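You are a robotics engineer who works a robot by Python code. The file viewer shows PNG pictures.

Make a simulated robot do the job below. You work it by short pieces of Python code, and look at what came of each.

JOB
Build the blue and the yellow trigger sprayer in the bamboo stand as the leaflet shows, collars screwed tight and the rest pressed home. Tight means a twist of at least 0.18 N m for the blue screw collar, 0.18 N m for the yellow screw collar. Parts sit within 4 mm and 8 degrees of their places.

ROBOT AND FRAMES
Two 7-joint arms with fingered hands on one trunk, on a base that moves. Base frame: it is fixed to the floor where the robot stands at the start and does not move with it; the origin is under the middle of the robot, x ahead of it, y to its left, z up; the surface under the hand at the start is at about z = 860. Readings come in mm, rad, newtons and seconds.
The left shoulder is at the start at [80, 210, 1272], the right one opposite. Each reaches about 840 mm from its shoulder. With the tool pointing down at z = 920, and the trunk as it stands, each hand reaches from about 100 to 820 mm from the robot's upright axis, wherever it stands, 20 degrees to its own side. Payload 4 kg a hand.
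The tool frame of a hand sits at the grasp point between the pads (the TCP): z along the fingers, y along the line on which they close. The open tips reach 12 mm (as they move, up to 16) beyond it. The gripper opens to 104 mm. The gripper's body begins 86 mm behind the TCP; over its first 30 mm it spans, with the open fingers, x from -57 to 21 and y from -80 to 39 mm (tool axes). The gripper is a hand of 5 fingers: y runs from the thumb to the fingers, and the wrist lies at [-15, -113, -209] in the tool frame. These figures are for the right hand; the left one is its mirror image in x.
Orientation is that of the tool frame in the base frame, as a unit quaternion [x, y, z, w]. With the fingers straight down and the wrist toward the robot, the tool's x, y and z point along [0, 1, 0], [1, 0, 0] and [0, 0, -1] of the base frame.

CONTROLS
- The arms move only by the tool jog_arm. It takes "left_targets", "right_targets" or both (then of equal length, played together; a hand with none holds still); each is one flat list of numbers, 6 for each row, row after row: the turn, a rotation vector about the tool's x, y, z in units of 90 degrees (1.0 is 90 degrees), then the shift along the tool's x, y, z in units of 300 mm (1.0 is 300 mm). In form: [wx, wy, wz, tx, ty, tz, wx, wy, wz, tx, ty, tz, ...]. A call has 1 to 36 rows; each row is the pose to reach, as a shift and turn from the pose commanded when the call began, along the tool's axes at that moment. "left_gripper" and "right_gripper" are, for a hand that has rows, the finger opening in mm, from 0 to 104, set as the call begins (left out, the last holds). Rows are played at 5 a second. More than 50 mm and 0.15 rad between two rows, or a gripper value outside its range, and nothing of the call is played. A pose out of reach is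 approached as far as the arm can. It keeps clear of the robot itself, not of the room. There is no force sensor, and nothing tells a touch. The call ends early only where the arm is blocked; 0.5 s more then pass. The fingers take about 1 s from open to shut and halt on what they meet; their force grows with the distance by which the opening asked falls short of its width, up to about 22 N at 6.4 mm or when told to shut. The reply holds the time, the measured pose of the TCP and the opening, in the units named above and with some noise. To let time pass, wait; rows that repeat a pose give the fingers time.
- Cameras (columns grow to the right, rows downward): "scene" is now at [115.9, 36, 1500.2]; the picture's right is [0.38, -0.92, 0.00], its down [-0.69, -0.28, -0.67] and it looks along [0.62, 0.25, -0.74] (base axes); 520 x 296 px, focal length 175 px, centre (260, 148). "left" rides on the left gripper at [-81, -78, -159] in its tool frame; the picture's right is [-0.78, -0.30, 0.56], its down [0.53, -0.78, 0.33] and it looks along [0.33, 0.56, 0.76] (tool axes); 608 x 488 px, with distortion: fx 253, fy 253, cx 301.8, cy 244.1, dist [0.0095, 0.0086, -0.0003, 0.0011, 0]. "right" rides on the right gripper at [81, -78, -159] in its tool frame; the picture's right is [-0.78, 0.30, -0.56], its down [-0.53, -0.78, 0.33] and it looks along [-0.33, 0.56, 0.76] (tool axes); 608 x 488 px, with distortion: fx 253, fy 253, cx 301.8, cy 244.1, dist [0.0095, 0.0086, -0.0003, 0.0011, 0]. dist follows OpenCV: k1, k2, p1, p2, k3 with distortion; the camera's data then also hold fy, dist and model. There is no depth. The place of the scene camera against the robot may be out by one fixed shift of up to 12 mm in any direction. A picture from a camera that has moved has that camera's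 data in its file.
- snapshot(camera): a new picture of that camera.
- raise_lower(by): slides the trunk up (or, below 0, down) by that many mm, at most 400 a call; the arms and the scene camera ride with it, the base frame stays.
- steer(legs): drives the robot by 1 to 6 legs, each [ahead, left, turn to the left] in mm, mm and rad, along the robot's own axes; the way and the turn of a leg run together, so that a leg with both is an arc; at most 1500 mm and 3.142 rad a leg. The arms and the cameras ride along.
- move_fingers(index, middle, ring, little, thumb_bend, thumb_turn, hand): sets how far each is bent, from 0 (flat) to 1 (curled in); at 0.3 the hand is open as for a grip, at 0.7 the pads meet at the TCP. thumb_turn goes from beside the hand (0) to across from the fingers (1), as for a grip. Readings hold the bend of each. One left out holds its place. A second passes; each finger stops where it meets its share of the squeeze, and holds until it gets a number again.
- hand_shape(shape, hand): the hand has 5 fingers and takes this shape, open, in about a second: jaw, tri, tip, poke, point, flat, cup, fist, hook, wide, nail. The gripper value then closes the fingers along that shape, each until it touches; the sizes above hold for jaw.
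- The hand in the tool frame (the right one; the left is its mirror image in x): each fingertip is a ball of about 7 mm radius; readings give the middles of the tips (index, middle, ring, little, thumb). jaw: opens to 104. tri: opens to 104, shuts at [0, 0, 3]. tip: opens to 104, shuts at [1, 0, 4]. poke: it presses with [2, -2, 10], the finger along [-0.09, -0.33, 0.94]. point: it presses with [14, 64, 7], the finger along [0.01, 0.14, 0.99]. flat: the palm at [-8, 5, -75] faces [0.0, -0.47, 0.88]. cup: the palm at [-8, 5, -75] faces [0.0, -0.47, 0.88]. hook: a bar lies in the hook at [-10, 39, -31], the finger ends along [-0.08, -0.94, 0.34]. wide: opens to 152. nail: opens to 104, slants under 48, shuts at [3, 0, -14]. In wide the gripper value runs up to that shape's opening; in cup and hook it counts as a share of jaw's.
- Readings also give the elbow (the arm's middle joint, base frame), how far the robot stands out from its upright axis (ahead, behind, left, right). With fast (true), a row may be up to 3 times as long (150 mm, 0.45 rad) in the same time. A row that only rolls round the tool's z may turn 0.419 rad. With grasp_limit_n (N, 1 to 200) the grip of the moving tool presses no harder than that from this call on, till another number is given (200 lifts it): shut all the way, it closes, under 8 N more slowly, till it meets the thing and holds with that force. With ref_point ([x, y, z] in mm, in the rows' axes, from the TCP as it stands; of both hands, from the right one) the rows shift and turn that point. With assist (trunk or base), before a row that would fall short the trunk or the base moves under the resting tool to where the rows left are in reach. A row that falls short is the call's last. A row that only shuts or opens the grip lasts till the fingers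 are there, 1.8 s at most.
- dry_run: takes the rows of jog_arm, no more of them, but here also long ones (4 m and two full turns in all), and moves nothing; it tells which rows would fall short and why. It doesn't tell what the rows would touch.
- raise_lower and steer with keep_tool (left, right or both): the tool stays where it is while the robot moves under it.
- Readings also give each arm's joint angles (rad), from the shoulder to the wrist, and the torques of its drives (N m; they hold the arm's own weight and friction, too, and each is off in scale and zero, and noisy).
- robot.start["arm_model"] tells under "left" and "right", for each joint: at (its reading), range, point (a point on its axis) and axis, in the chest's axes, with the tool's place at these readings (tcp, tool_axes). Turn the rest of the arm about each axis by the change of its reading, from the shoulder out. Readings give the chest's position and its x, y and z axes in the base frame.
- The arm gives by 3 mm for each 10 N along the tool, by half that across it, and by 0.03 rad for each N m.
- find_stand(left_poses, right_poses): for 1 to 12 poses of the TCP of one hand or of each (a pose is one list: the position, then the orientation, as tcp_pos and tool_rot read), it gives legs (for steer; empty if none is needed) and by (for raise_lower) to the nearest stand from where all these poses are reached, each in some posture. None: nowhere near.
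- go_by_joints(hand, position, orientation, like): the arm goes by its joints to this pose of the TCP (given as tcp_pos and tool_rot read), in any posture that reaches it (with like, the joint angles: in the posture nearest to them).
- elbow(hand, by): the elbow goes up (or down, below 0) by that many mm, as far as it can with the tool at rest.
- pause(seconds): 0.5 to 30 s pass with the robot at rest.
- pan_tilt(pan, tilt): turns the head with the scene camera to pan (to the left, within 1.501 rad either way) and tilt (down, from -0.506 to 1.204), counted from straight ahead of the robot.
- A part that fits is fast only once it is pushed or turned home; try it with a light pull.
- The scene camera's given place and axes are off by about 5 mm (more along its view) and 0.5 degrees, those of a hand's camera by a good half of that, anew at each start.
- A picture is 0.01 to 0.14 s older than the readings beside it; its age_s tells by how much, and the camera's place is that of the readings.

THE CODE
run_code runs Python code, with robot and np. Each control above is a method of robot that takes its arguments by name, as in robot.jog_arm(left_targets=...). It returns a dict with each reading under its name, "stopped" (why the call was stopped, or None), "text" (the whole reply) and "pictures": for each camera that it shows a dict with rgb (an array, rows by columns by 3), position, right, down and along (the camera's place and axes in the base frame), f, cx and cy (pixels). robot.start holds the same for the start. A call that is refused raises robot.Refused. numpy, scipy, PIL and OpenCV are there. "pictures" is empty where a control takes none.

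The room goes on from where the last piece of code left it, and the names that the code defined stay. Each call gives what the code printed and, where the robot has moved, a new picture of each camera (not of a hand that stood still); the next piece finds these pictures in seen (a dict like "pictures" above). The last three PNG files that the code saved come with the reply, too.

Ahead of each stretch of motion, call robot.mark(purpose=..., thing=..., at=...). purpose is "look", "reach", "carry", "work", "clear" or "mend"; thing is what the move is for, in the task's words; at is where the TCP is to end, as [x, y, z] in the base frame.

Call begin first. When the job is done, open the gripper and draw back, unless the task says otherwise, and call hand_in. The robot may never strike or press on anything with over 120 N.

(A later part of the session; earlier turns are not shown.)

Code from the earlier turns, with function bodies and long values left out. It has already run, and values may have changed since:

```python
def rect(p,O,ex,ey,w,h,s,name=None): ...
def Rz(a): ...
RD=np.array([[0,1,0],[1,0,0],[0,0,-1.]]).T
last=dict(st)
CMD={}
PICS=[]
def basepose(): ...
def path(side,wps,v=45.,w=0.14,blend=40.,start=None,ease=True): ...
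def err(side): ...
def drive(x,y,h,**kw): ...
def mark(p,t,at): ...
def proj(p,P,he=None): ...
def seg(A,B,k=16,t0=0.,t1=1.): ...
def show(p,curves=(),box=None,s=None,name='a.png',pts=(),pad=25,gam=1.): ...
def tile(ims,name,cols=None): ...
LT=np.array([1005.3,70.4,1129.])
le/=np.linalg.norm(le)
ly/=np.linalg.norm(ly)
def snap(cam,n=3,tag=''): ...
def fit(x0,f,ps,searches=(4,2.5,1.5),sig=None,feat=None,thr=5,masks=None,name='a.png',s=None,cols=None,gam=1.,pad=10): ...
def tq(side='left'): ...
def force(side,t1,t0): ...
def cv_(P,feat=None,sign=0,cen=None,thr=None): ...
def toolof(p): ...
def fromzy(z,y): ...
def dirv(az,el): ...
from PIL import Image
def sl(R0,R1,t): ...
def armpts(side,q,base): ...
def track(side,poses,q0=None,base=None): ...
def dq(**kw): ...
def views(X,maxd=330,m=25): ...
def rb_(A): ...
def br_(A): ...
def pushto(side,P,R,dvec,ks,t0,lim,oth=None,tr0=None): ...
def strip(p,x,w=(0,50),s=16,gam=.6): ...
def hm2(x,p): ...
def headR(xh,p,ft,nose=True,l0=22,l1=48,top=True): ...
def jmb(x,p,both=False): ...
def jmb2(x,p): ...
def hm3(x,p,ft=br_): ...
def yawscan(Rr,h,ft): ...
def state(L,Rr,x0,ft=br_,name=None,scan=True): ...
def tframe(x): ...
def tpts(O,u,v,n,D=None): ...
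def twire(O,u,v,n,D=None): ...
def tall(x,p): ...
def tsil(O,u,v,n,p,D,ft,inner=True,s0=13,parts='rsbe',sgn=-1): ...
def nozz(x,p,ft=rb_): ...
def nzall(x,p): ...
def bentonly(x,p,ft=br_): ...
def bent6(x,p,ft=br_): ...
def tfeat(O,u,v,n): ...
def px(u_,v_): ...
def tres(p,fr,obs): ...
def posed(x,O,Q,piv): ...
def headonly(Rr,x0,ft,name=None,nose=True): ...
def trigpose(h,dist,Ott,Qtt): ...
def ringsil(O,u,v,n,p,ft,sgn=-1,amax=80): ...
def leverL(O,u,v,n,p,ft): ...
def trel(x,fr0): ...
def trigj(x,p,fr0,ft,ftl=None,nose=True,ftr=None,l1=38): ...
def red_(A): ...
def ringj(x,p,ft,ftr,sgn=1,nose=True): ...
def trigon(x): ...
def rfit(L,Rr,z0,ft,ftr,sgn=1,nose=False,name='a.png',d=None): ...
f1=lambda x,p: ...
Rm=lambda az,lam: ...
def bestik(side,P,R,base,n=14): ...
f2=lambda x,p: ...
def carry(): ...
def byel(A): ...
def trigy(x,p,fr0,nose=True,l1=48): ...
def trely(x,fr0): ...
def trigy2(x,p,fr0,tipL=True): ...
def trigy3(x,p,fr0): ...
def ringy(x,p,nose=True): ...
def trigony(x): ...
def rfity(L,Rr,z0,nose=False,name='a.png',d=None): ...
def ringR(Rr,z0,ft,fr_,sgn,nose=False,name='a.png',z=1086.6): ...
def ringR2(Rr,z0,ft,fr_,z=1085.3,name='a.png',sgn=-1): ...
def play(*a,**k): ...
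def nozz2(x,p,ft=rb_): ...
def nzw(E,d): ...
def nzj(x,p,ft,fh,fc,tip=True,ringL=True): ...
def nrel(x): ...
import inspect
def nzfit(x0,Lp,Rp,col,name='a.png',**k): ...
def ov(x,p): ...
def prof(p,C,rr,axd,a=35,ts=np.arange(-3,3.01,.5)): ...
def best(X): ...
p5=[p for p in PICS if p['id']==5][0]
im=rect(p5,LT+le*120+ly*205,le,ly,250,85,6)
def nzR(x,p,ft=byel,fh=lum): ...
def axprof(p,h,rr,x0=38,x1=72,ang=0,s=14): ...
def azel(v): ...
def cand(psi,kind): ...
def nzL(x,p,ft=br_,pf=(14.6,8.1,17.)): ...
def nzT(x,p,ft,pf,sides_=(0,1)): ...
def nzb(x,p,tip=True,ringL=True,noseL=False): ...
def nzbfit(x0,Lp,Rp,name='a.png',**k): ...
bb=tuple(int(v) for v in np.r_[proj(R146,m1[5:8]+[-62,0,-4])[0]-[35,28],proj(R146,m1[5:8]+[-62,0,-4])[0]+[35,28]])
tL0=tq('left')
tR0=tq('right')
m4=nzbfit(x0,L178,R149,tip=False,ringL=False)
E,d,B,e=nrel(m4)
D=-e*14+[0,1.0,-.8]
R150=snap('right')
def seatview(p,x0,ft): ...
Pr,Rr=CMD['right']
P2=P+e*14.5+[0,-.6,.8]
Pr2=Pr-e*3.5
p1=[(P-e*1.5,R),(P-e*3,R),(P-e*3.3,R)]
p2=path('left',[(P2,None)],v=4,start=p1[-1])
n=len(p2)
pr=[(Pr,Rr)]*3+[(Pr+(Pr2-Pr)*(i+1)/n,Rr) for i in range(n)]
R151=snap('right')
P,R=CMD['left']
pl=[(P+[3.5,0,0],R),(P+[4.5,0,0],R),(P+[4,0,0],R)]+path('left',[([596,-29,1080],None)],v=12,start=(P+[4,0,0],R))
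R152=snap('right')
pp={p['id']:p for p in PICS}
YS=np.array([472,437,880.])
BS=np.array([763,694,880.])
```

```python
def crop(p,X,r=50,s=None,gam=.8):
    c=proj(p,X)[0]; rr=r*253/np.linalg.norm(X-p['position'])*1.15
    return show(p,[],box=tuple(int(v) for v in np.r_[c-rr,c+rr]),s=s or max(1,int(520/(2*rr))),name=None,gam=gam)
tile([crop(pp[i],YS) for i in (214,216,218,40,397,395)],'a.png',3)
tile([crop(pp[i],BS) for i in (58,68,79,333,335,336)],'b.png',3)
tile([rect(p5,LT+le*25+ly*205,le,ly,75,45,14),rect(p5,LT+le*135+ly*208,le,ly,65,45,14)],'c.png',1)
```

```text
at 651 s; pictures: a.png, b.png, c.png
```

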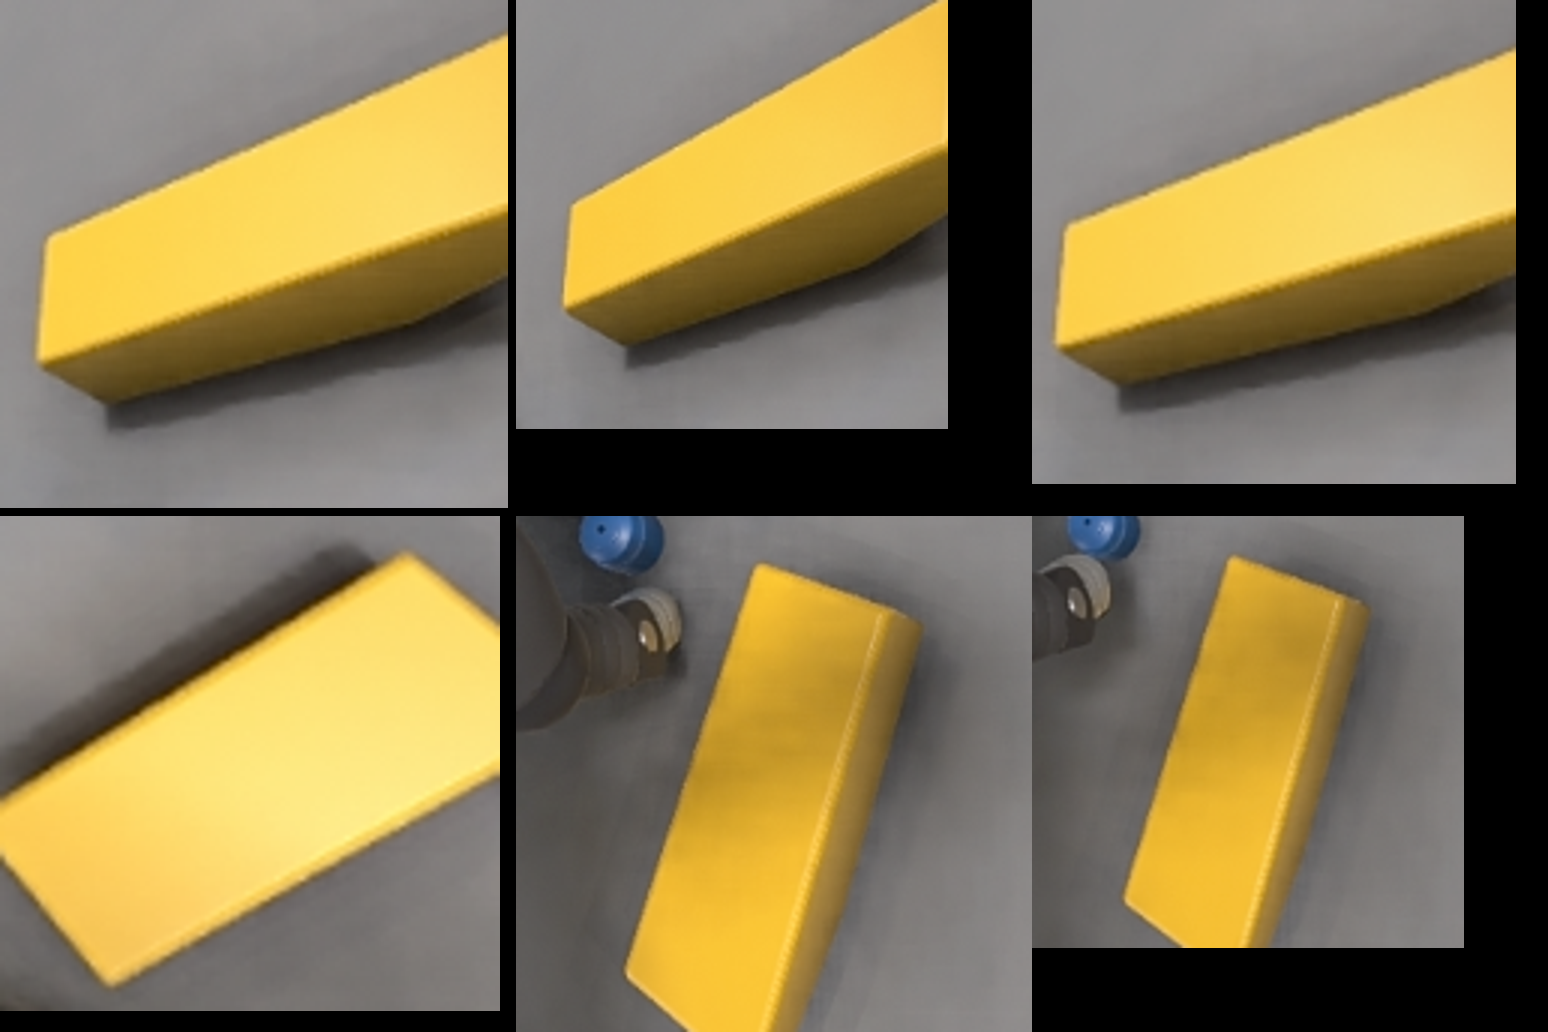

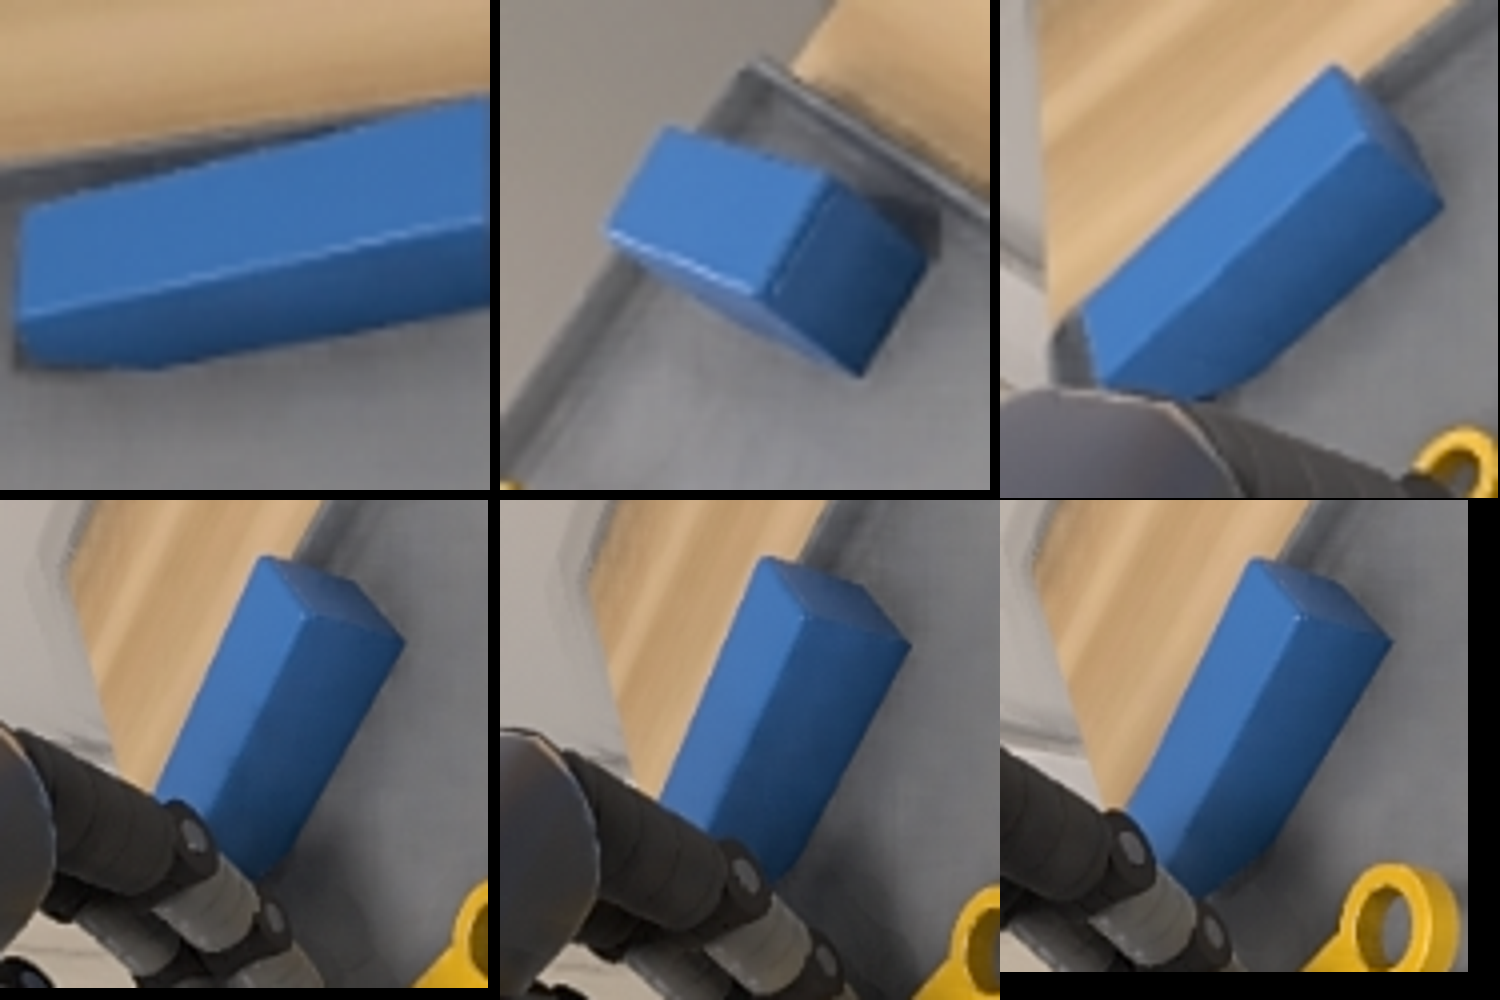

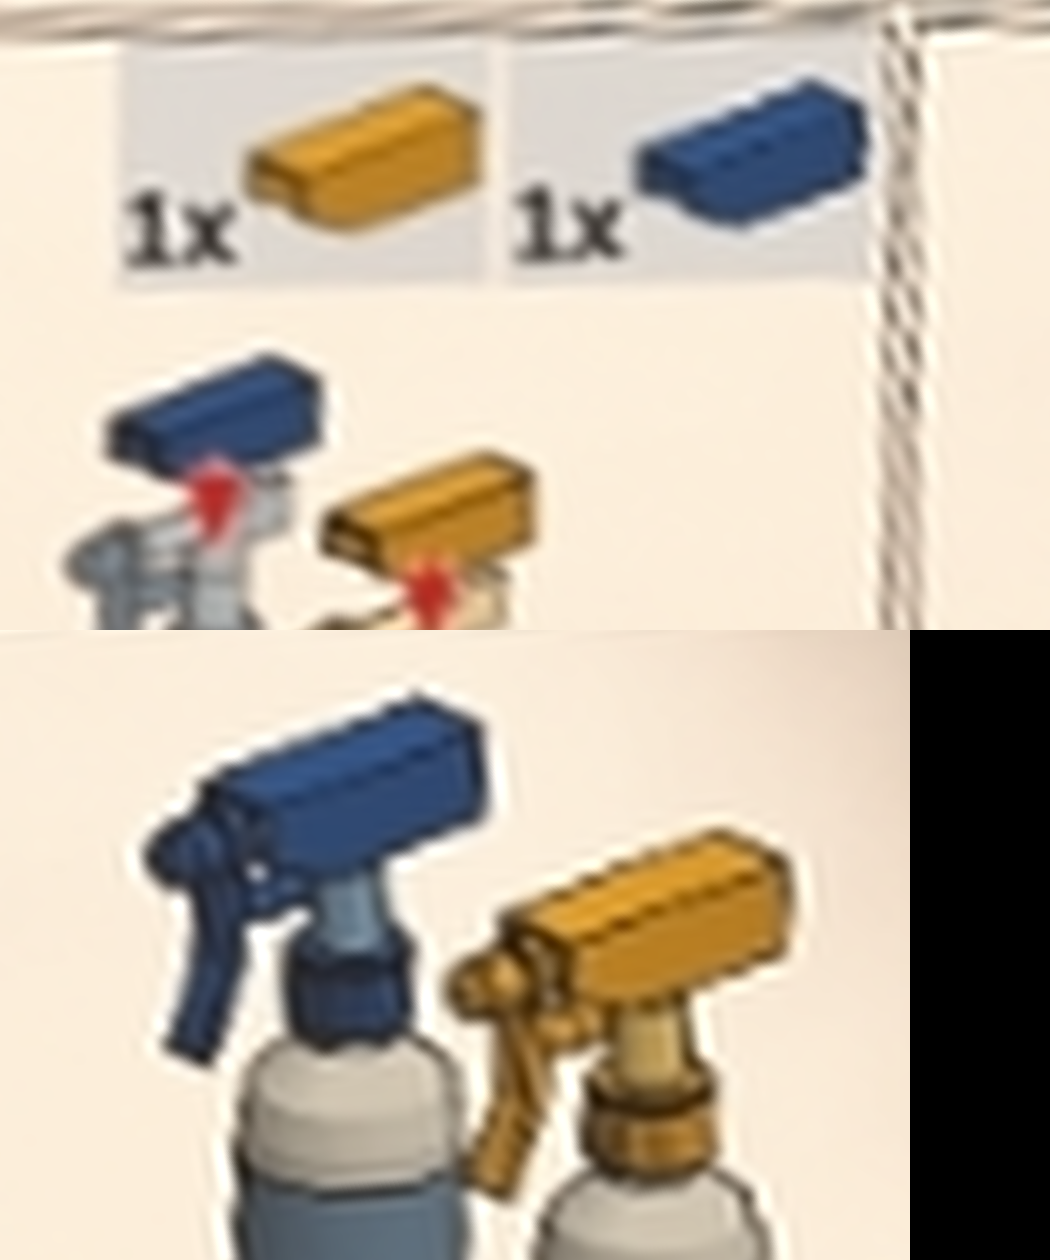

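```python
from scipy.spatial import ConvexHull
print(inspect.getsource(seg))
def shpts(C,u,a,D):
    "C: centre of top face, u: toward open end, a: up; D=(L,W,H,cutlen,fronth)"
    L,W,H,cl,fh=D; v=np.cross(a,u)
    prof=[(-L/2,0),(L/2,0),(L/2,-fh),(L/2-cl,-H),(-L/2,-H)]
    return np.array([C+u*x+a*z+v*sg*W/2 for sg in (1,-1) for x,z in prof])
HC={}
def shsil(C,u,a,D,p,ft,key=None,trim=3.):
    V=shpts(C,u,a,D); k=(p['id'],key)
    if k not in HC: HC[k]=ConvexHull(proj(p,V)).vertices
    hv=HC[k]; o=[]
    for i,j in zip(hv,np.roll(hv,-1)):
        A,Bq=V[i],V[j]; n=np.linalg.norm(Bq-A); kk=12 if n>40 else 6
        ts=np.linspace(min(trim/n,.25),1-min(trim/n,.25),kk)[:,None]
        o.append(cv_(A+(Bq-A)*ts,ft,-1,C-a*10))
    return o
ZU=np.array([0,0,1.])
HC.clear()
ys=fit([472,437,154.6,80,28,24.5,20,13],lambda x,p:shsil(np.r_[x[:2],865.5+x[5]],dirv(x[2],0),ZU,x[3:8],p,rb_),[pp[i] for i in (214,216,40,395,397)],searches=(8,4,2),sig=[5,5,3,4,2,2,6,5],masks=[None]*5,thr=4,name='a.png',gam=.8)
im=rect(p5,LT+le*305+ly*212,le,ly,50,78,16); Image.fromarray(im).save('b.png')
```

```text
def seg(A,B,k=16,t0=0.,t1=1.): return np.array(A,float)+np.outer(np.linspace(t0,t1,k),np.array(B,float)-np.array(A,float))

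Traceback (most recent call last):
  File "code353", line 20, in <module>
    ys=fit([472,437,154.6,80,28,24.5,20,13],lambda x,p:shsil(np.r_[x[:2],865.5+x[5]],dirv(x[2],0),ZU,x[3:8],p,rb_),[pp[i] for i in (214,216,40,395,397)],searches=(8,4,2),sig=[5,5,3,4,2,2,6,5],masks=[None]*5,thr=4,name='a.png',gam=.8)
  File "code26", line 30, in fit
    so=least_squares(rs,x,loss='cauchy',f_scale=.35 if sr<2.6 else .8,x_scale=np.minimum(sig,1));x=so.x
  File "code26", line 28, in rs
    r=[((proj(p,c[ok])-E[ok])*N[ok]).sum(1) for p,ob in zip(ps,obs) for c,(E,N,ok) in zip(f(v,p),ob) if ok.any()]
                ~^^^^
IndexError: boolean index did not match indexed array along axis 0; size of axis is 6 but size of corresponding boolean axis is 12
at 651 s; pictures: none, as the robot has not moved
```

```python
def shsil(C,u,a,D,p,ft,key=None,trim=3.):
    V=shpts(C,u,a,D); k=(p['id'],key)
    if k not in HC: HC[k]=ConvexHull(proj(p,V)).vertices
    hv=HC[k]; o=[]
    for i,j in zip(hv,np.roll(hv,-1)):
        A,Bq=V[i],V[j]; n=np.linalg.norm(Bq-A); kk=14 if {i%5,j%5} in ({0,1},{3,4}) else 7
        ts=np.linspace(min(trim/n,.25),1-min(trim/n,.25),kk)[:,None]
        o.append(cv_(A+(Bq-A)*ts,ft,-1,C-a*10))
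    return o
HC.clear()
ys=fit([472,437,154.6,80,28,24.5,20,13],lambda x,p:shsil(np.r_[x[:2],865.5+x[5]],dirv(x[2],0),ZU,x[3:8],p,rb_),[pp[i] for i in (214,216,40,395,397)],searches=(8,4,2),sig=[5,5,3,4,2,2,6,5],masks=[None]*5,thr=4,name='a.png',gam=.8)
im=rect(p5,LT+le*305+ly*212,le,ly,50,78,16); Image.fromarray(im).save('b.png')
```

```text
fit [469.5 437.5 154.5  80.2  27.7  25.5  21.6  14.6] sd [0.1 0.1 0.2 0.2 0.2 0.2 1.2 0.7] med 0.29 n 179
at 651 s; pictures: a.png, b.png
```

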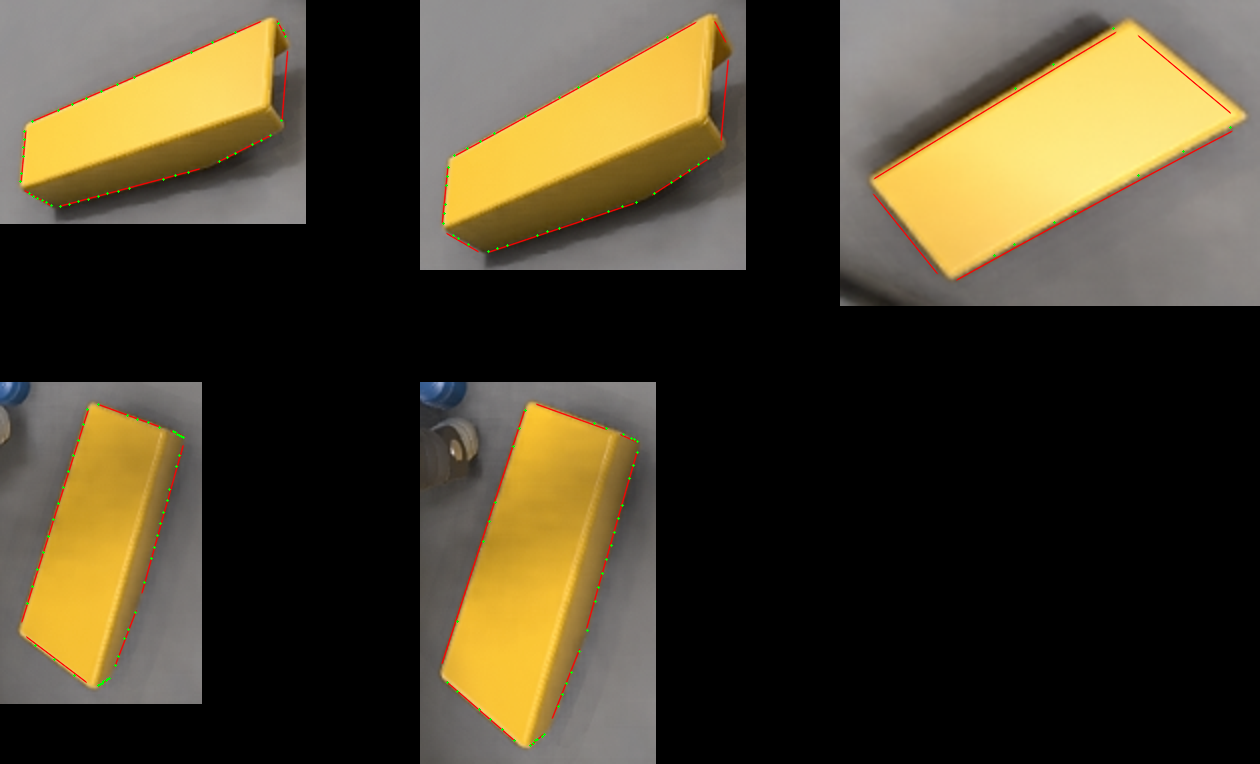

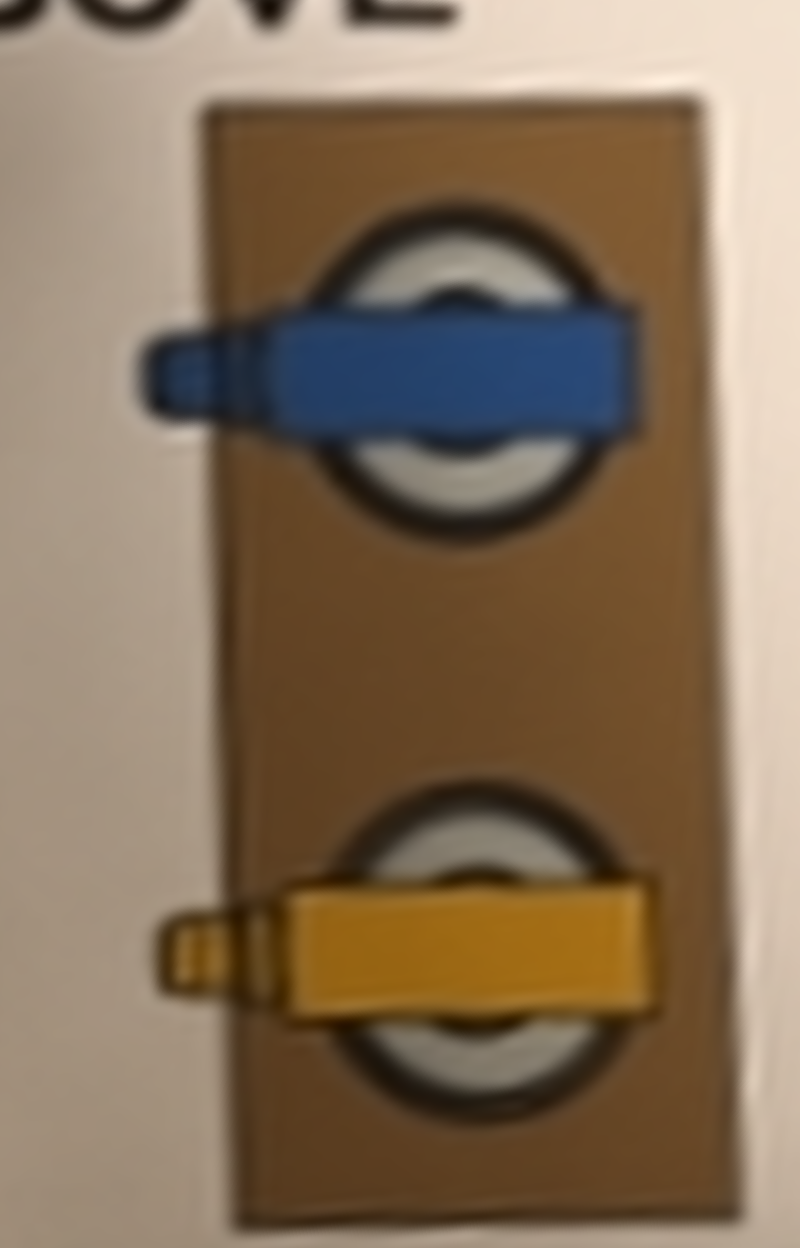

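```python
SD=np.array([80.2,27.8,25.3,21.6,14.6]); HC.clear()
bs=fit([763,694,111],lambda x,p:shsil(np.r_[x[:2],865.5+SD[2]],dirv(x[2],0),ZU,SD,p,br_),[pp[i] for i in (333,335,336,395,397)],searches=(8,4,2),sig=[5,5,3],masks=[None]*5,thr=6,name='a.png',gam=.8)
b0=basepose(); print(b0)
RYp=Rz(ys[2]-90)@RD; RBp=Rz(bs[2]-90)@RD; RF=Rz(91.7)@RD
PY=np.r_[ys[:2],886]; PB=np.r_[bs[:2],886]
for d in (150,220,290):
    for h in (-16,0,13,25):
        c=np.array(b0[:2])+dirv(102.9,0)[:2]*d; b=(c[0],c[1],h,b0[3])
        mL,qL=bestik('left',PB,RBp,b,n=6); mR,qR=bestik('right',PY,RYp,b,n=6)
        print(d,h,np.round(c),'L',mL and round(mL,2),qL if qL is None else round(qL[3],2),'R',mR and round(mR,2),qR if qR is None else round(qR[3],2))
```

```text
fit [762.7 694.2 111.1] sd [0.2 0.2 0.4] med 0.2 n 208
(142.4, -23.9, np.float64(-16.443888720254627), 1261.8)
150 -16 [109. 122.] L 0.48 0.51 R 0.65 0.68
150 0 [109. 122.] L 0.17 0.21 R 0.95 0.99
150 13 [109. 122.] L None None R 0.87 1.22
150 25 [109. 122.] L None None R 0.79 1.42
220 -16 [ 93. 191.] L 0.73 0.77 R 0.95 0.98
220 0 [ 93. 191.] L 0.48 0.51 R 0.92 1.25
220 13 [ 93. 191.] L None None R 0.81 1.45
220 25 [ 93. 191.] L None None R 0.73 1.64
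290 -16 [ 78. 259.] L 0.88 0.92 R 1.0 1.18
290 0 [ 78. 259.] L 0.62 0.65 R 0.88 1.44
290 13 [ 78. 259.] L 0.11 0.15 R 0.77 1.64
290 25 [ 78. 259.] L None None R 0.7 1.81
at 651 s; pictures: a.png
```

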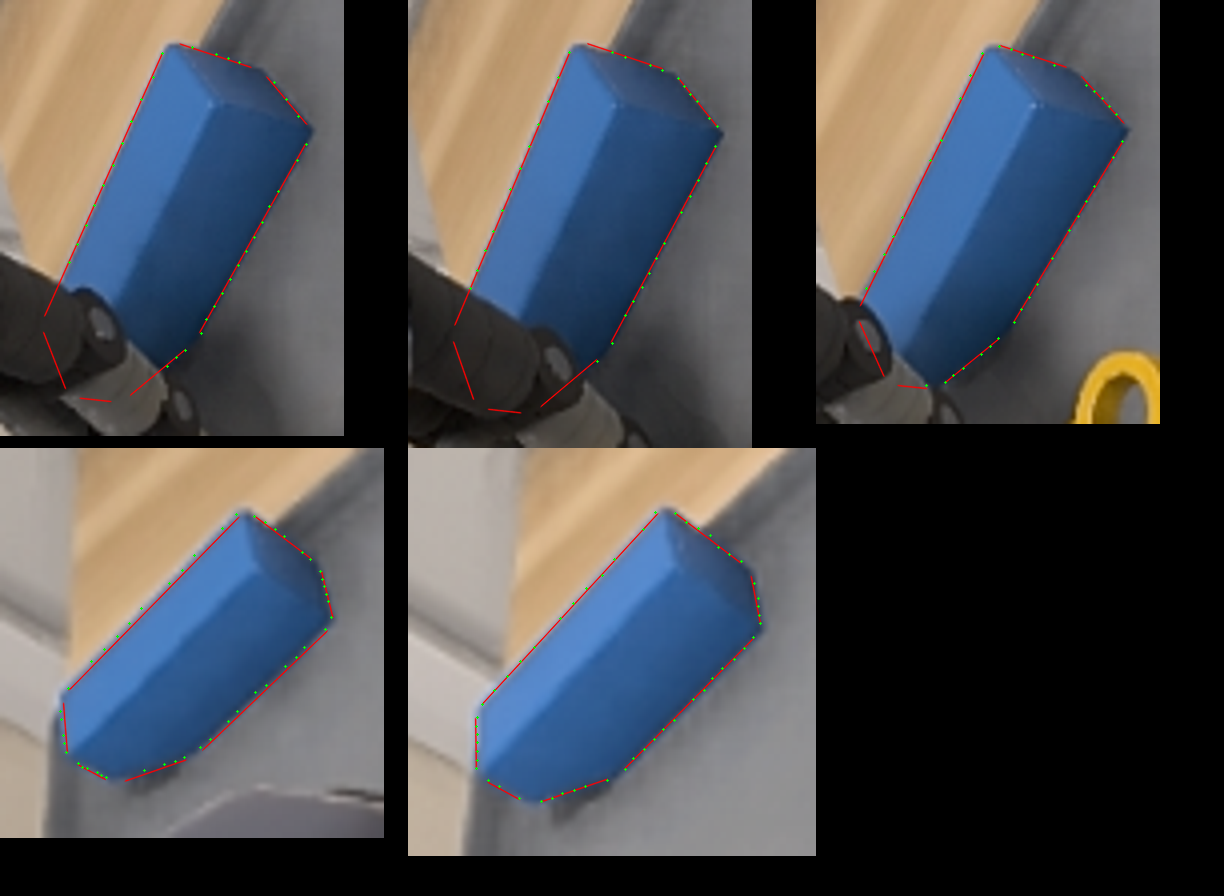

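```python
FY=np.array([698.3,-149.5,1085.]); FB=np.array([694.7,-27,1085.])
for d in (0,80,170):
    for h in (-30,-16,0,13):
        c=np.array(b0[:2])+dirv(102.9,0)[:2]*d; b=(c[0],c[1],h,b0[3])
        mL,qL=bestik('left',FB+[0,0,20],RF,b,n=8); mR,qR=bestik('right',FY+[0,0,20],RF,b,n=6)
        print(d,h,np.round(c),'L',mL and round(mL,2),qL if qL is None else np.round(qL,1),'R',mR and round(mR,2),qR if qR is None else round(qR[3],2))
print([ (k,last[k]) for k in last if 'out' in k or 'elbow' in k or 'chest' in k])
```

```text
0 -30 [142. -24.] L 0.26 [-0.7  1.5  1.3  1.3 -2.1 -1.7  1.4] R None None
0 -16 [142. -24.] L 0.17 [-0.8  2.   2.2  1.   0.3  1.5 -1.2] R 0.45 0.65
0 0 [142. -24.] L 0.24 [-0.8  1.9  2.3  0.6  0.2  1.8 -1.1] R 0.41 1.07
0 13 [142. -24.] L None None R 0.4 1.3
80 -30 [125.  54.] L 0.23 [-0.6  1.9  2.1  1.   0.4  1.6 -1.2] R None None
80 -16 [125.  54.] L 0.19 [-0.7  1.8  2.2  0.6  0.3  1.8 -1.1] R 0.36 0.39
80 0 [125.  54.] L None None R 0.46 0.89
80 13 [125.  54.] L None None R 0.46 1.13
170 -30 [104. 142.] L 0.03 [-0.4  1.7  2.2  0.3  0.5  2.  -1. ] R None None
170 -16 [104. 142.] L None None R None None
170 0 [104. 142.] L None None R 0.31 0.54
170 13 [104. 142.] L None None R 0.35 0.82
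[('left_elbow', [179.1, 284.4, 1011.3]), ('right_elbow', [393.5, -63.7, 1277.5]), ('stands out', [596.0, 270.0, 377.0, 299.0]), ('chest position', [145.5, -25.3, 1261.8]), ('chest axes', [[0.9577, -0.2879, -0.0019], [0.2879, 0.9577, -0.0011], [0.0021, 0.0005, 1.0]]), ("right joints allow a turn about the tool's z of", [2.618, -0.524]), ("left joints allow a turn about the tool's z of", [2.269, -0.873]), ('left hand out of reach, approached as far as the arm can', 'row 2 (row 2: joint 7 at its end (1 is at the shoulder); short by 4.0 mm and 0.017 rad)')]
at 651 s; pictures: none, as the robot has not moved
```

```python
def Rlean(az_open,lam):
    "closing axis across the shroud, wrist leaned toward the open end by lam"
    return fromzy(-dirv(az_open,0)*np.sin(np.radians(lam))-ZU*np.cos(np.radians(lam)),dirv(az_open-90,0))
print(np.round(Rlean(181.7,0)-RF,3).max())
for lam in (0,20):
  for d in (-200,-100,0):
    for h in (-16,0):
        c=np.array(b0[:2])+dirv(102.9,0)[:2]*d; b=(c[0],c[1],h,b0[3])
        mL,qL=bestik('left',FB+[0,0,20],Rlean(181.7,lam),b,n=10); mR,qR=bestik('right',FY+[0,0,20],RF,b,n=4)
        print(lam,d,h,np.round(c),'L',mL and round(mL,2),qL if qL is None else np.round(qL,1),'R',mR and round(mR,2),qR if qR is None else round(qR[3],2))
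for lam in (0,20):
  for d in (200,280):
        c=np.array(b0[:2])+dirv(102.9,0)[:2]*d; b=(c[0],c[1],-16,b0[3])
        mL,qL=bestik('left',PB,Rlean(bs[2],lam),b,n=6); print(lam,d,mL,qL)
```

```text
0.0
0 -200 -16 [ 187. -219.] L 0.34 [-0.7  1.3  1.1  1.7 -1.9 -1.7  0.9] R 0.54 0.77
0 -200 0 [ 187. -219.] L 0.49 [-1.   1.7  1.5  1.4 -2.3 -1.4  1.2] R 0.56 1.16
0 -100 -16 [ 165. -121.] L 0.46 [-0.9  1.6  1.5  1.4 -2.3 -1.5  1.4] R 0.46 0.78
0 -100 0 [ 165. -121.] L 0.39 [-1.   1.8  1.7  1.1 -2.5 -1.5  1.6] R 0.45 1.17
0 0 -16 [142. -24.] L 0.33 [-0.9  1.7  1.7  1.  -2.4 -1.7  1.7] R 0.45 0.65
0 0 0 [142. -24.] L 0.24 [-0.8  1.9  2.3  0.6  0.2  1.8 -1.1] R 0.41 1.07
20 -200 -16 [ 187. -219.] L 0.63 [-1.   1.3  1.2  1.9 -1.8 -1.4  1.1] R 0.54 0.77
20 -200 0 [ 187. -219.] L 0.55 [-1.1  1.3  1.1  1.7 -1.8 -1.5  1.2] R 0.56 1.16
20 -100 -16 [ 165. -121.] L 0.61 [-1.1  1.4  1.3  1.7 -2.  -1.4  1.4] R 0.46 0.78
20 -100 0 [ 165. -121.] L 0.49 [-1.2  1.4  1.2  1.4 -1.9 -1.5  1.5] R 0.45 1.17
20 0 -16 [142. -24.] L 0.48 [-1.1  1.5  1.3  1.3 -2.1 -1.5  1.7] R 0.45 0.65
20 0 0 [142. -24.] L 0.37 [-1.2  1.5  1.2  1.  -2.  -1.6  1.8] R 0.41 1.07
0 200 0.6722836079545552 [ 0.9  0.9  0.1  0.7  0.1 -1.  -0.4]
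0 280 0.865945597036176 [ 0.4  1.   1.   0.9 -0.4 -1.  -0.5]
20 200 0.40144173478782674 [ 1.1  1.  -0.1  0.4  0.7 -1.  -0.5]
20 280 0.7269395272006847 [ 0.9  0.8  0.1  0.8  0.4 -1.1 -0.3]
at 651 s; pictures: none, as the robot has not moved
```

```python
dd=230; DV=dirv(102.9,0)*dd
HYp=np.r_[ys[:2],950]-DV; HBp=np.r_[bs[:2],950]-DV; print(HYp,HBp)
Pl,R0=CMD['left']; Pr,Rr=CMD['right']
pl=path('left',[([588,85,1085],fromzy(dirv(12,-12),dirv(-78,35))),([630,250,1070],fromzy(dirv(25,-45),dirv(-10,45))),([760,420,1000],sl(R0,RBp,.95)),(HBp,RBp)],v=46,w=.14,blend=30)
pr=[(Pr,Rr)]*2+path('right',[(Pr+[0,0,38],Rr,10),([660,60,1120],sl(Rr,RYp,.3),22),([560,170,1050],sl(Rr,RYp,.8),25),(HYp,RYp,25)],blend=15,v=25)
n=max(len(pl),len(pr)); print(len(pl),len(pr)); pl+=[pl[-1]]*(n-len(pl)); pr+=[pr[-1]]*(n-len(pr))
print(dq(left=pl,right=pr))
tl=track('left',pl); tr=track('right',pr); bb0=basepose()
def segd(A,B):
    ta=np.linspace(0,1,12)[:,None]; a=np.vstack([A[i]+(A[i+1]-A[i])*ta for i in range(len(A)-1)]); b=np.vstack([B[i]+(B[i+1]-B[i])*ta for i in range(len(B)-1)])
    return np.linalg.norm(a[:,None]-b[None],axis=2).min()
def chain(side,q,pose_,base):
    A=armpts(side,q,base); P,R=pose_; cam=P+R@np.array([81 if side=='right' else -81,-78,-159.])
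    return np.array([A[1],A[3],A[5],cam,A[5],P])
print([int(segd(chain('left',tl[i][0],pl[i],bb0),chain('right',tr[i][0],pr[i],bb0))) for i in range(n)])
```

```text
[520.8 213.3 950. ] [814.1 470.  950. ]
20 23
left hand would fall short: row 20 (row 20: the arm would meet the other arm; short by 3.0 mm and 0.0 rad; another posture of the arm reaches the last pose; with assist the robot looks for a place from which the rows are in reach)
[99, 106, 116, 131, 148, 164, 171, 170, 169, 170, 172, 162, 133, 108, 111, 95, 51, 30, 35, 31, 34, 43, 48]
at 651 s; pictures: scene
```

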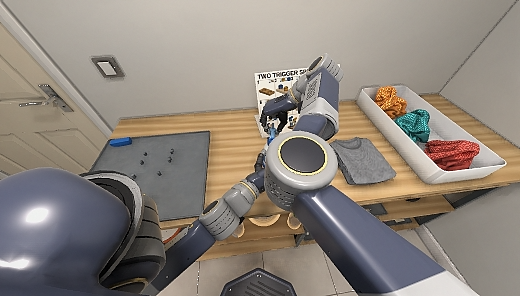

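```python
dd=250; DV=dirv(102.9,0)*dd
HYp=np.r_[ys[:2],925]-DV; HBp=np.r_[bs[:2],1010]-DV+[-15,30,0]; print(HYp,HBp)
pl=path('left',[([588,85,1085],fromzy(dirv(12,-12),dirv(-78,35))),([620,250,1090],fromzy(dirv(25,-45),dirv(-10,45))),([750,440,1040],sl(R0,RBp,.95)),(HBp,RBp)],v=46,w=.14,blend=30)
pr=[(Pr,Rr)]*2+path('right',[(Pr+[0,0,38],Rr,9),([672,55,1120],sl(Rr,RYp,.3),16),([600,125,1010],sl(Rr,RYp,.8),25),([545,170,940],RYp,25),(HYp,RYp,18)],blend=15,v=25)
n=max(len(pl),len(pr)); print(len(pl),len(pr)); pl+=[pl[-1]]*(n-len(pl)); pr+=[pr[-1]]*(n-len(pr))
print(dq(left=pl,right=pr))
tl=track('left',pl); tr=track('right',pr)
print([int(segd(chain('left',tl[i][0],pl[i],bb0),chain('right',tr[i][0],pr[i],bb0))) for i in range(n)])
# clearance of right hand to the sprayers
def handpts(side,P,R):
    sx=1 if side=='right' else -1
    pts=[[x*sx,y,z] for x in(-57,21) for y in(-80,39) for z in(-86,-116)]+[[0,-30,4],[8,30,4],[-8,30,4],[0,-62,-35],[0,55,-35],[-45*sx,30,-40],[81*sx,-78,-159],[-15*sx,-113,-209]]
    return P+np.array(pts,float)@R.T
OBS=np.vstack([np.vstack([seg([cx,cy,900],[cx,cy,1078],12),seg([cx-66,cy-2,1078],[cx+35,cy+1,1078],12),seg([cx-48,cy-1,1070],[cx-72,cy-2,1020],6)]) for cx,cy in[(695,-27),(698,-149)]])
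print([int(np.linalg.norm(handpts('right',*q)[:,None]-OBS[None],axis=2).min()) for q in pr])
print(np.round(armpts('left',tl[-1][0],bb0)[3]),np.round(armpts('right',tr[-1][0],bb0)[3]))
```

```text
[525.3 193.8 925. ] [ 803.6  480.5 1010. ]
20 25
every row is in reach
[99, 106, 116, 130, 146, 163, 177, 182, 186, 191, 197, 198, 183, 162, 145, 135, 109, 96, 90, 92, 88, 91, 93, 93, 92]
[27, 27, 26, 28, 32, 38, 42, 37, 36, 41, 50, 61, 67, 64, 63, 69, 60, 59, 66, 81, 96, 111, 126, 141, 149]
[ 546.  207. 1130.] [ 199.   44. 1198.]
at 651 s; pictures: scene
```

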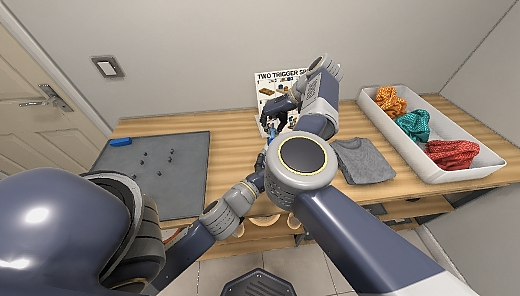

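```python
mark('reach','yellow shroud and blue shroud',np.r_[ys[:2],925])
r=play(left=pl,right=pr,lg=48,rg=48)
print(last['left_elbow'],last['right_elbow'],np.round(last['left_joint angles'],2),np.round(last['right_joint angles'],2),basepose())
```

```text
left at [ 803.1  479.7 1011.5] err [-0.5 -0.8  1.5] [ 0.  -0.2 -0.2] open 48.0
right at [526.  192.1 923.2] err [ 0.7 -1.7 -1.8] [0.  0.  0.2] open 47.4
[409.5, 389.8, 1131.8] [195.8, 38.9, 1186.7] [-1.8 -1.2  2.2  1.   0.8 -1.2  0.1] [-1.7  1.3  1.7  1.1 -0.8 -1.  -1.1] (142.4, -23.9, np.float64(-16.443888720254627), 1263.2)
at 658 s; pictures: scene, right, left
```

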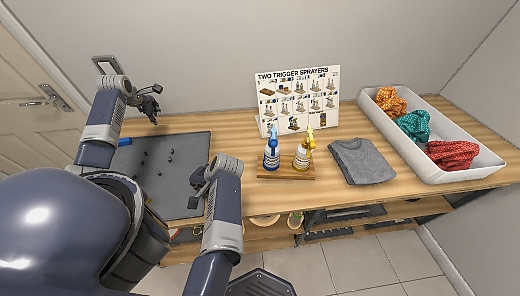

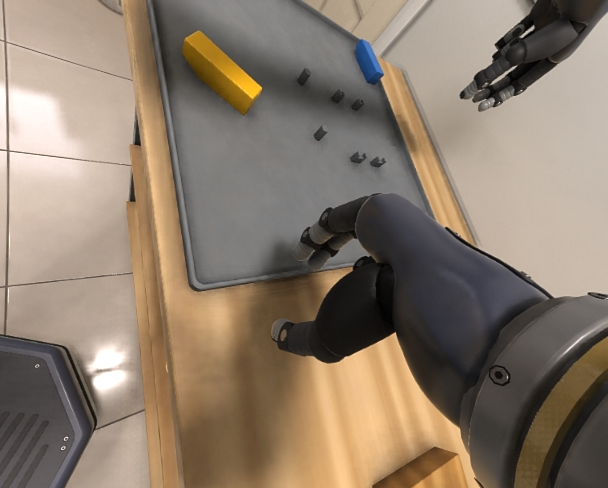

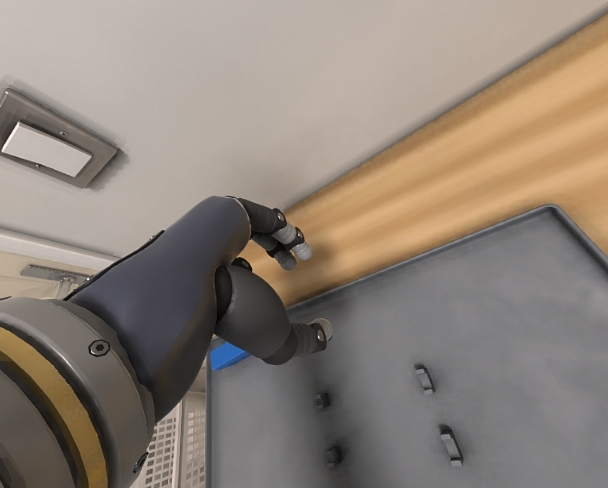

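```python
mark('reach','yellow shroud and blue shroud',np.r_[ys[:2],925])
b0=basepose()
r=drive(b0[0]+DV[0],b0[1]+DV[1],b0[2])
print(r['stopped'],CMD['left'][0],CMD['right'][0],azel(CMD['right'][1][:,1]),azel(CMD['left'][1][:,1]))
L182=snap('left'); R153=snap('right')
HC.clear()
ys2=fit(ys[:3],lambda x,p:shsil(np.r_[x[:2],865.5+SD[2]],dirv(x[2],0),ZU,SD,p,rb_),[R153],searches=(10,5,2),sig=[6,6,4],masks=[None],thr=6,name='a.png',gam=.8)
bs2=fit(bs[:3],lambda x,p:shsil(np.r_[x[:2],865.5+SD[2]],dirv(x[2],0),ZU,SD,p,br_),[L182],searches=(8,4,2),sig=[6,6,4],masks=[None],thr=6,name='b.png',gam=.8)
```

```text
base [  89.   221.9  -16.4 1262.9]
None [ 745.2  733.8 1010.3] [469.  443.7 923.1] (np.float64(65.04183220123961), np.float64(-0.11192728096817038)) (np.float64(21.34887270099414), np.float64(0.034593611137094374))
fit [471.2 437.8 154.3] sd [0.3 0.2 0.5] med 0.11 n 30
fit [762.6 693.3 111.3] sd [0.2 0.2 0.4] med 0.11 n 47
at 660 s; pictures: scene, right, left, a.png, b.png
```

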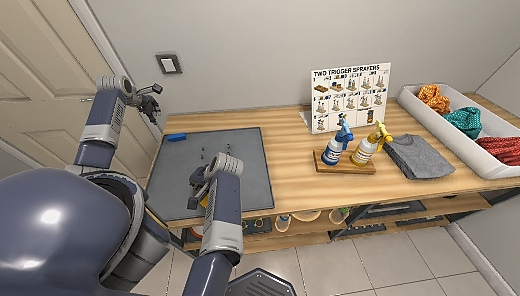

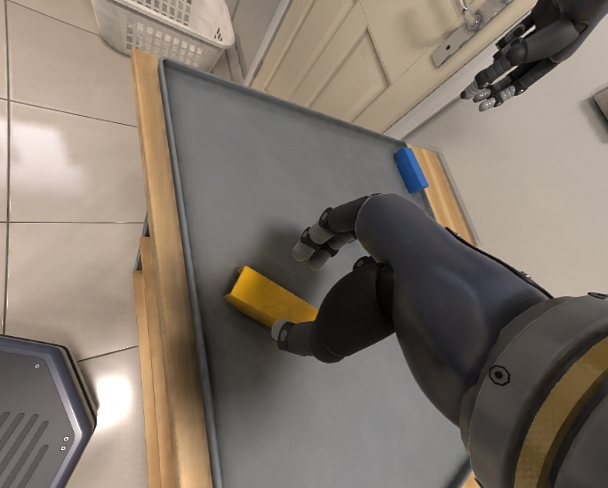

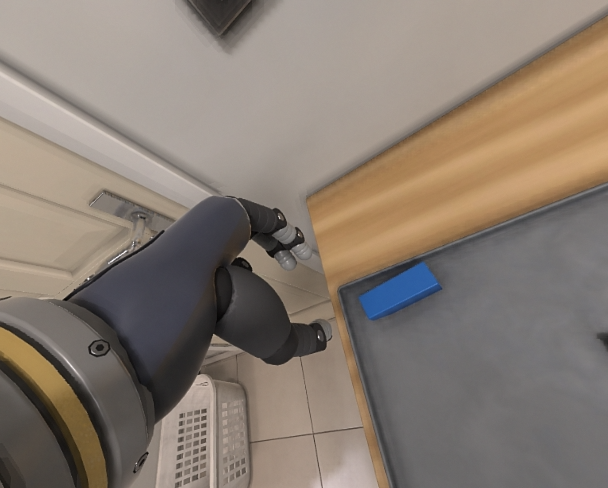

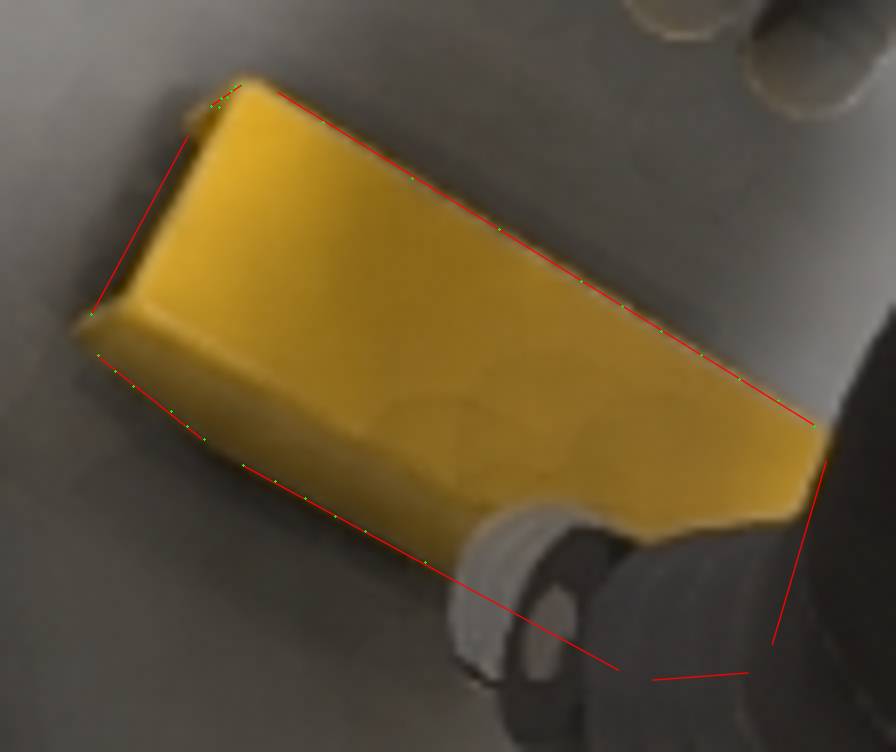

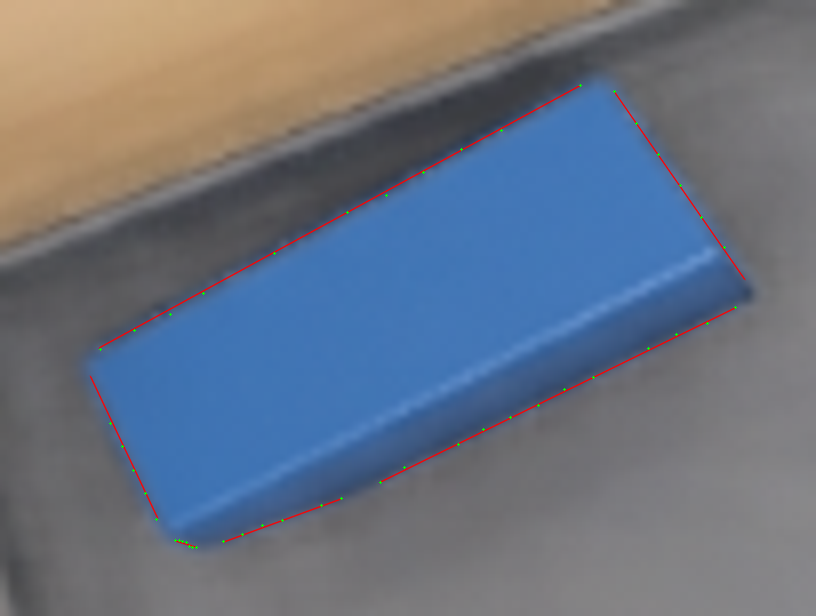

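```python
RYp=Rz(ys2[2]-90)@RD; RBp=Rz(bs2[2]-90)@RD
PY=np.r_[ys2[:2],885.3]-dirv(ys2[2],0)*2+RYp@np.array([0,-.5,0]); PB=np.r_[bs2[:2],886.3]-dirv(bs2[2],0)*2+RBp@np.array([0,-.5,0])
pl=path('left',[(PB+[0,0,35],RBp,22),(PB,RBp,9)],blend=12,v=22)
pr=path('right',[(PY+[0,0,22],RYp,7),(PY,RYp,6)],blend=3,v=7)
n=max(len(pl),len(pr)); pl+=[pl[-1]]*(n-len(pl)); pr=[pr[0]]*0+pr+[pr[-1]]*(n-len(pr))
t=dq(left=pl,right=pr); print(n,t)
if 'short' not in t:
    mark('reach','yellow shroud and blue shroud',PB)
    r=play(left=pl,right=pr,lg=43,rg=44)
    L183=snap('left'); R154=snap('right'); print(np.round(last['left_joint angles'],2),last['left_elbow'])
    HC.clear()
    ys3=fit(ys2[:3],lambda x,p:shsil(np.r_[x[:2],865.5+SD[2]],dirv(x[2],0),ZU,SD,p,rb_),[R154],searches=(5,3,2),sig=[3,3,2],masks=[None],thr=6,name='a.png',gam=.8)
    bs3=fit(bs2[:3],lambda x,p:shsil(np.r_[x[:2],865.5+SD[2]],dirv(x[2],0),ZU,SD,p,br_),[L183],searches=(5,3,2),sig=[3,3,2],masks=[None],thr=6,name='b.png',gam=.8)
    for p,x in((R154,ys3),(L183,bs3)):
        Pm,Rm_=toolof(p); print(Rm_.T@(np.r_[x[:2],890.8]-Pm),Rm_.T@dirv(x[2],0))
```

```text
10 every row is in reach
left at [763.5 689.9 888.7] err [ 0.6 -1.3  2.4] [-0.  -0.3 -0.1] open 42.6
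right at [473.  437.3 886. ] err [0.2 0.8 0.7] [ 0.1 -0.   0.1] open 43.9
[-1.9 -1.1  1.8  0.9  0.8 -0.8  0.3] [349.8, 634.6, 1118.7]
fit [471.1 438.  154.4] sd [0.3 0.2 0.4] med 0.19 n 33
fit [763.5 694.1 111.3] sd [0.2 0.2 0.5] med 0.12 n 31
[ 3.1  0.2 -5.2] [1. 0. 0.]
[ 4.7  2.4 -3.1] [ 1. -0. -0.]
at 663 s; pictures: scene, right, left, a.png, b.png
```

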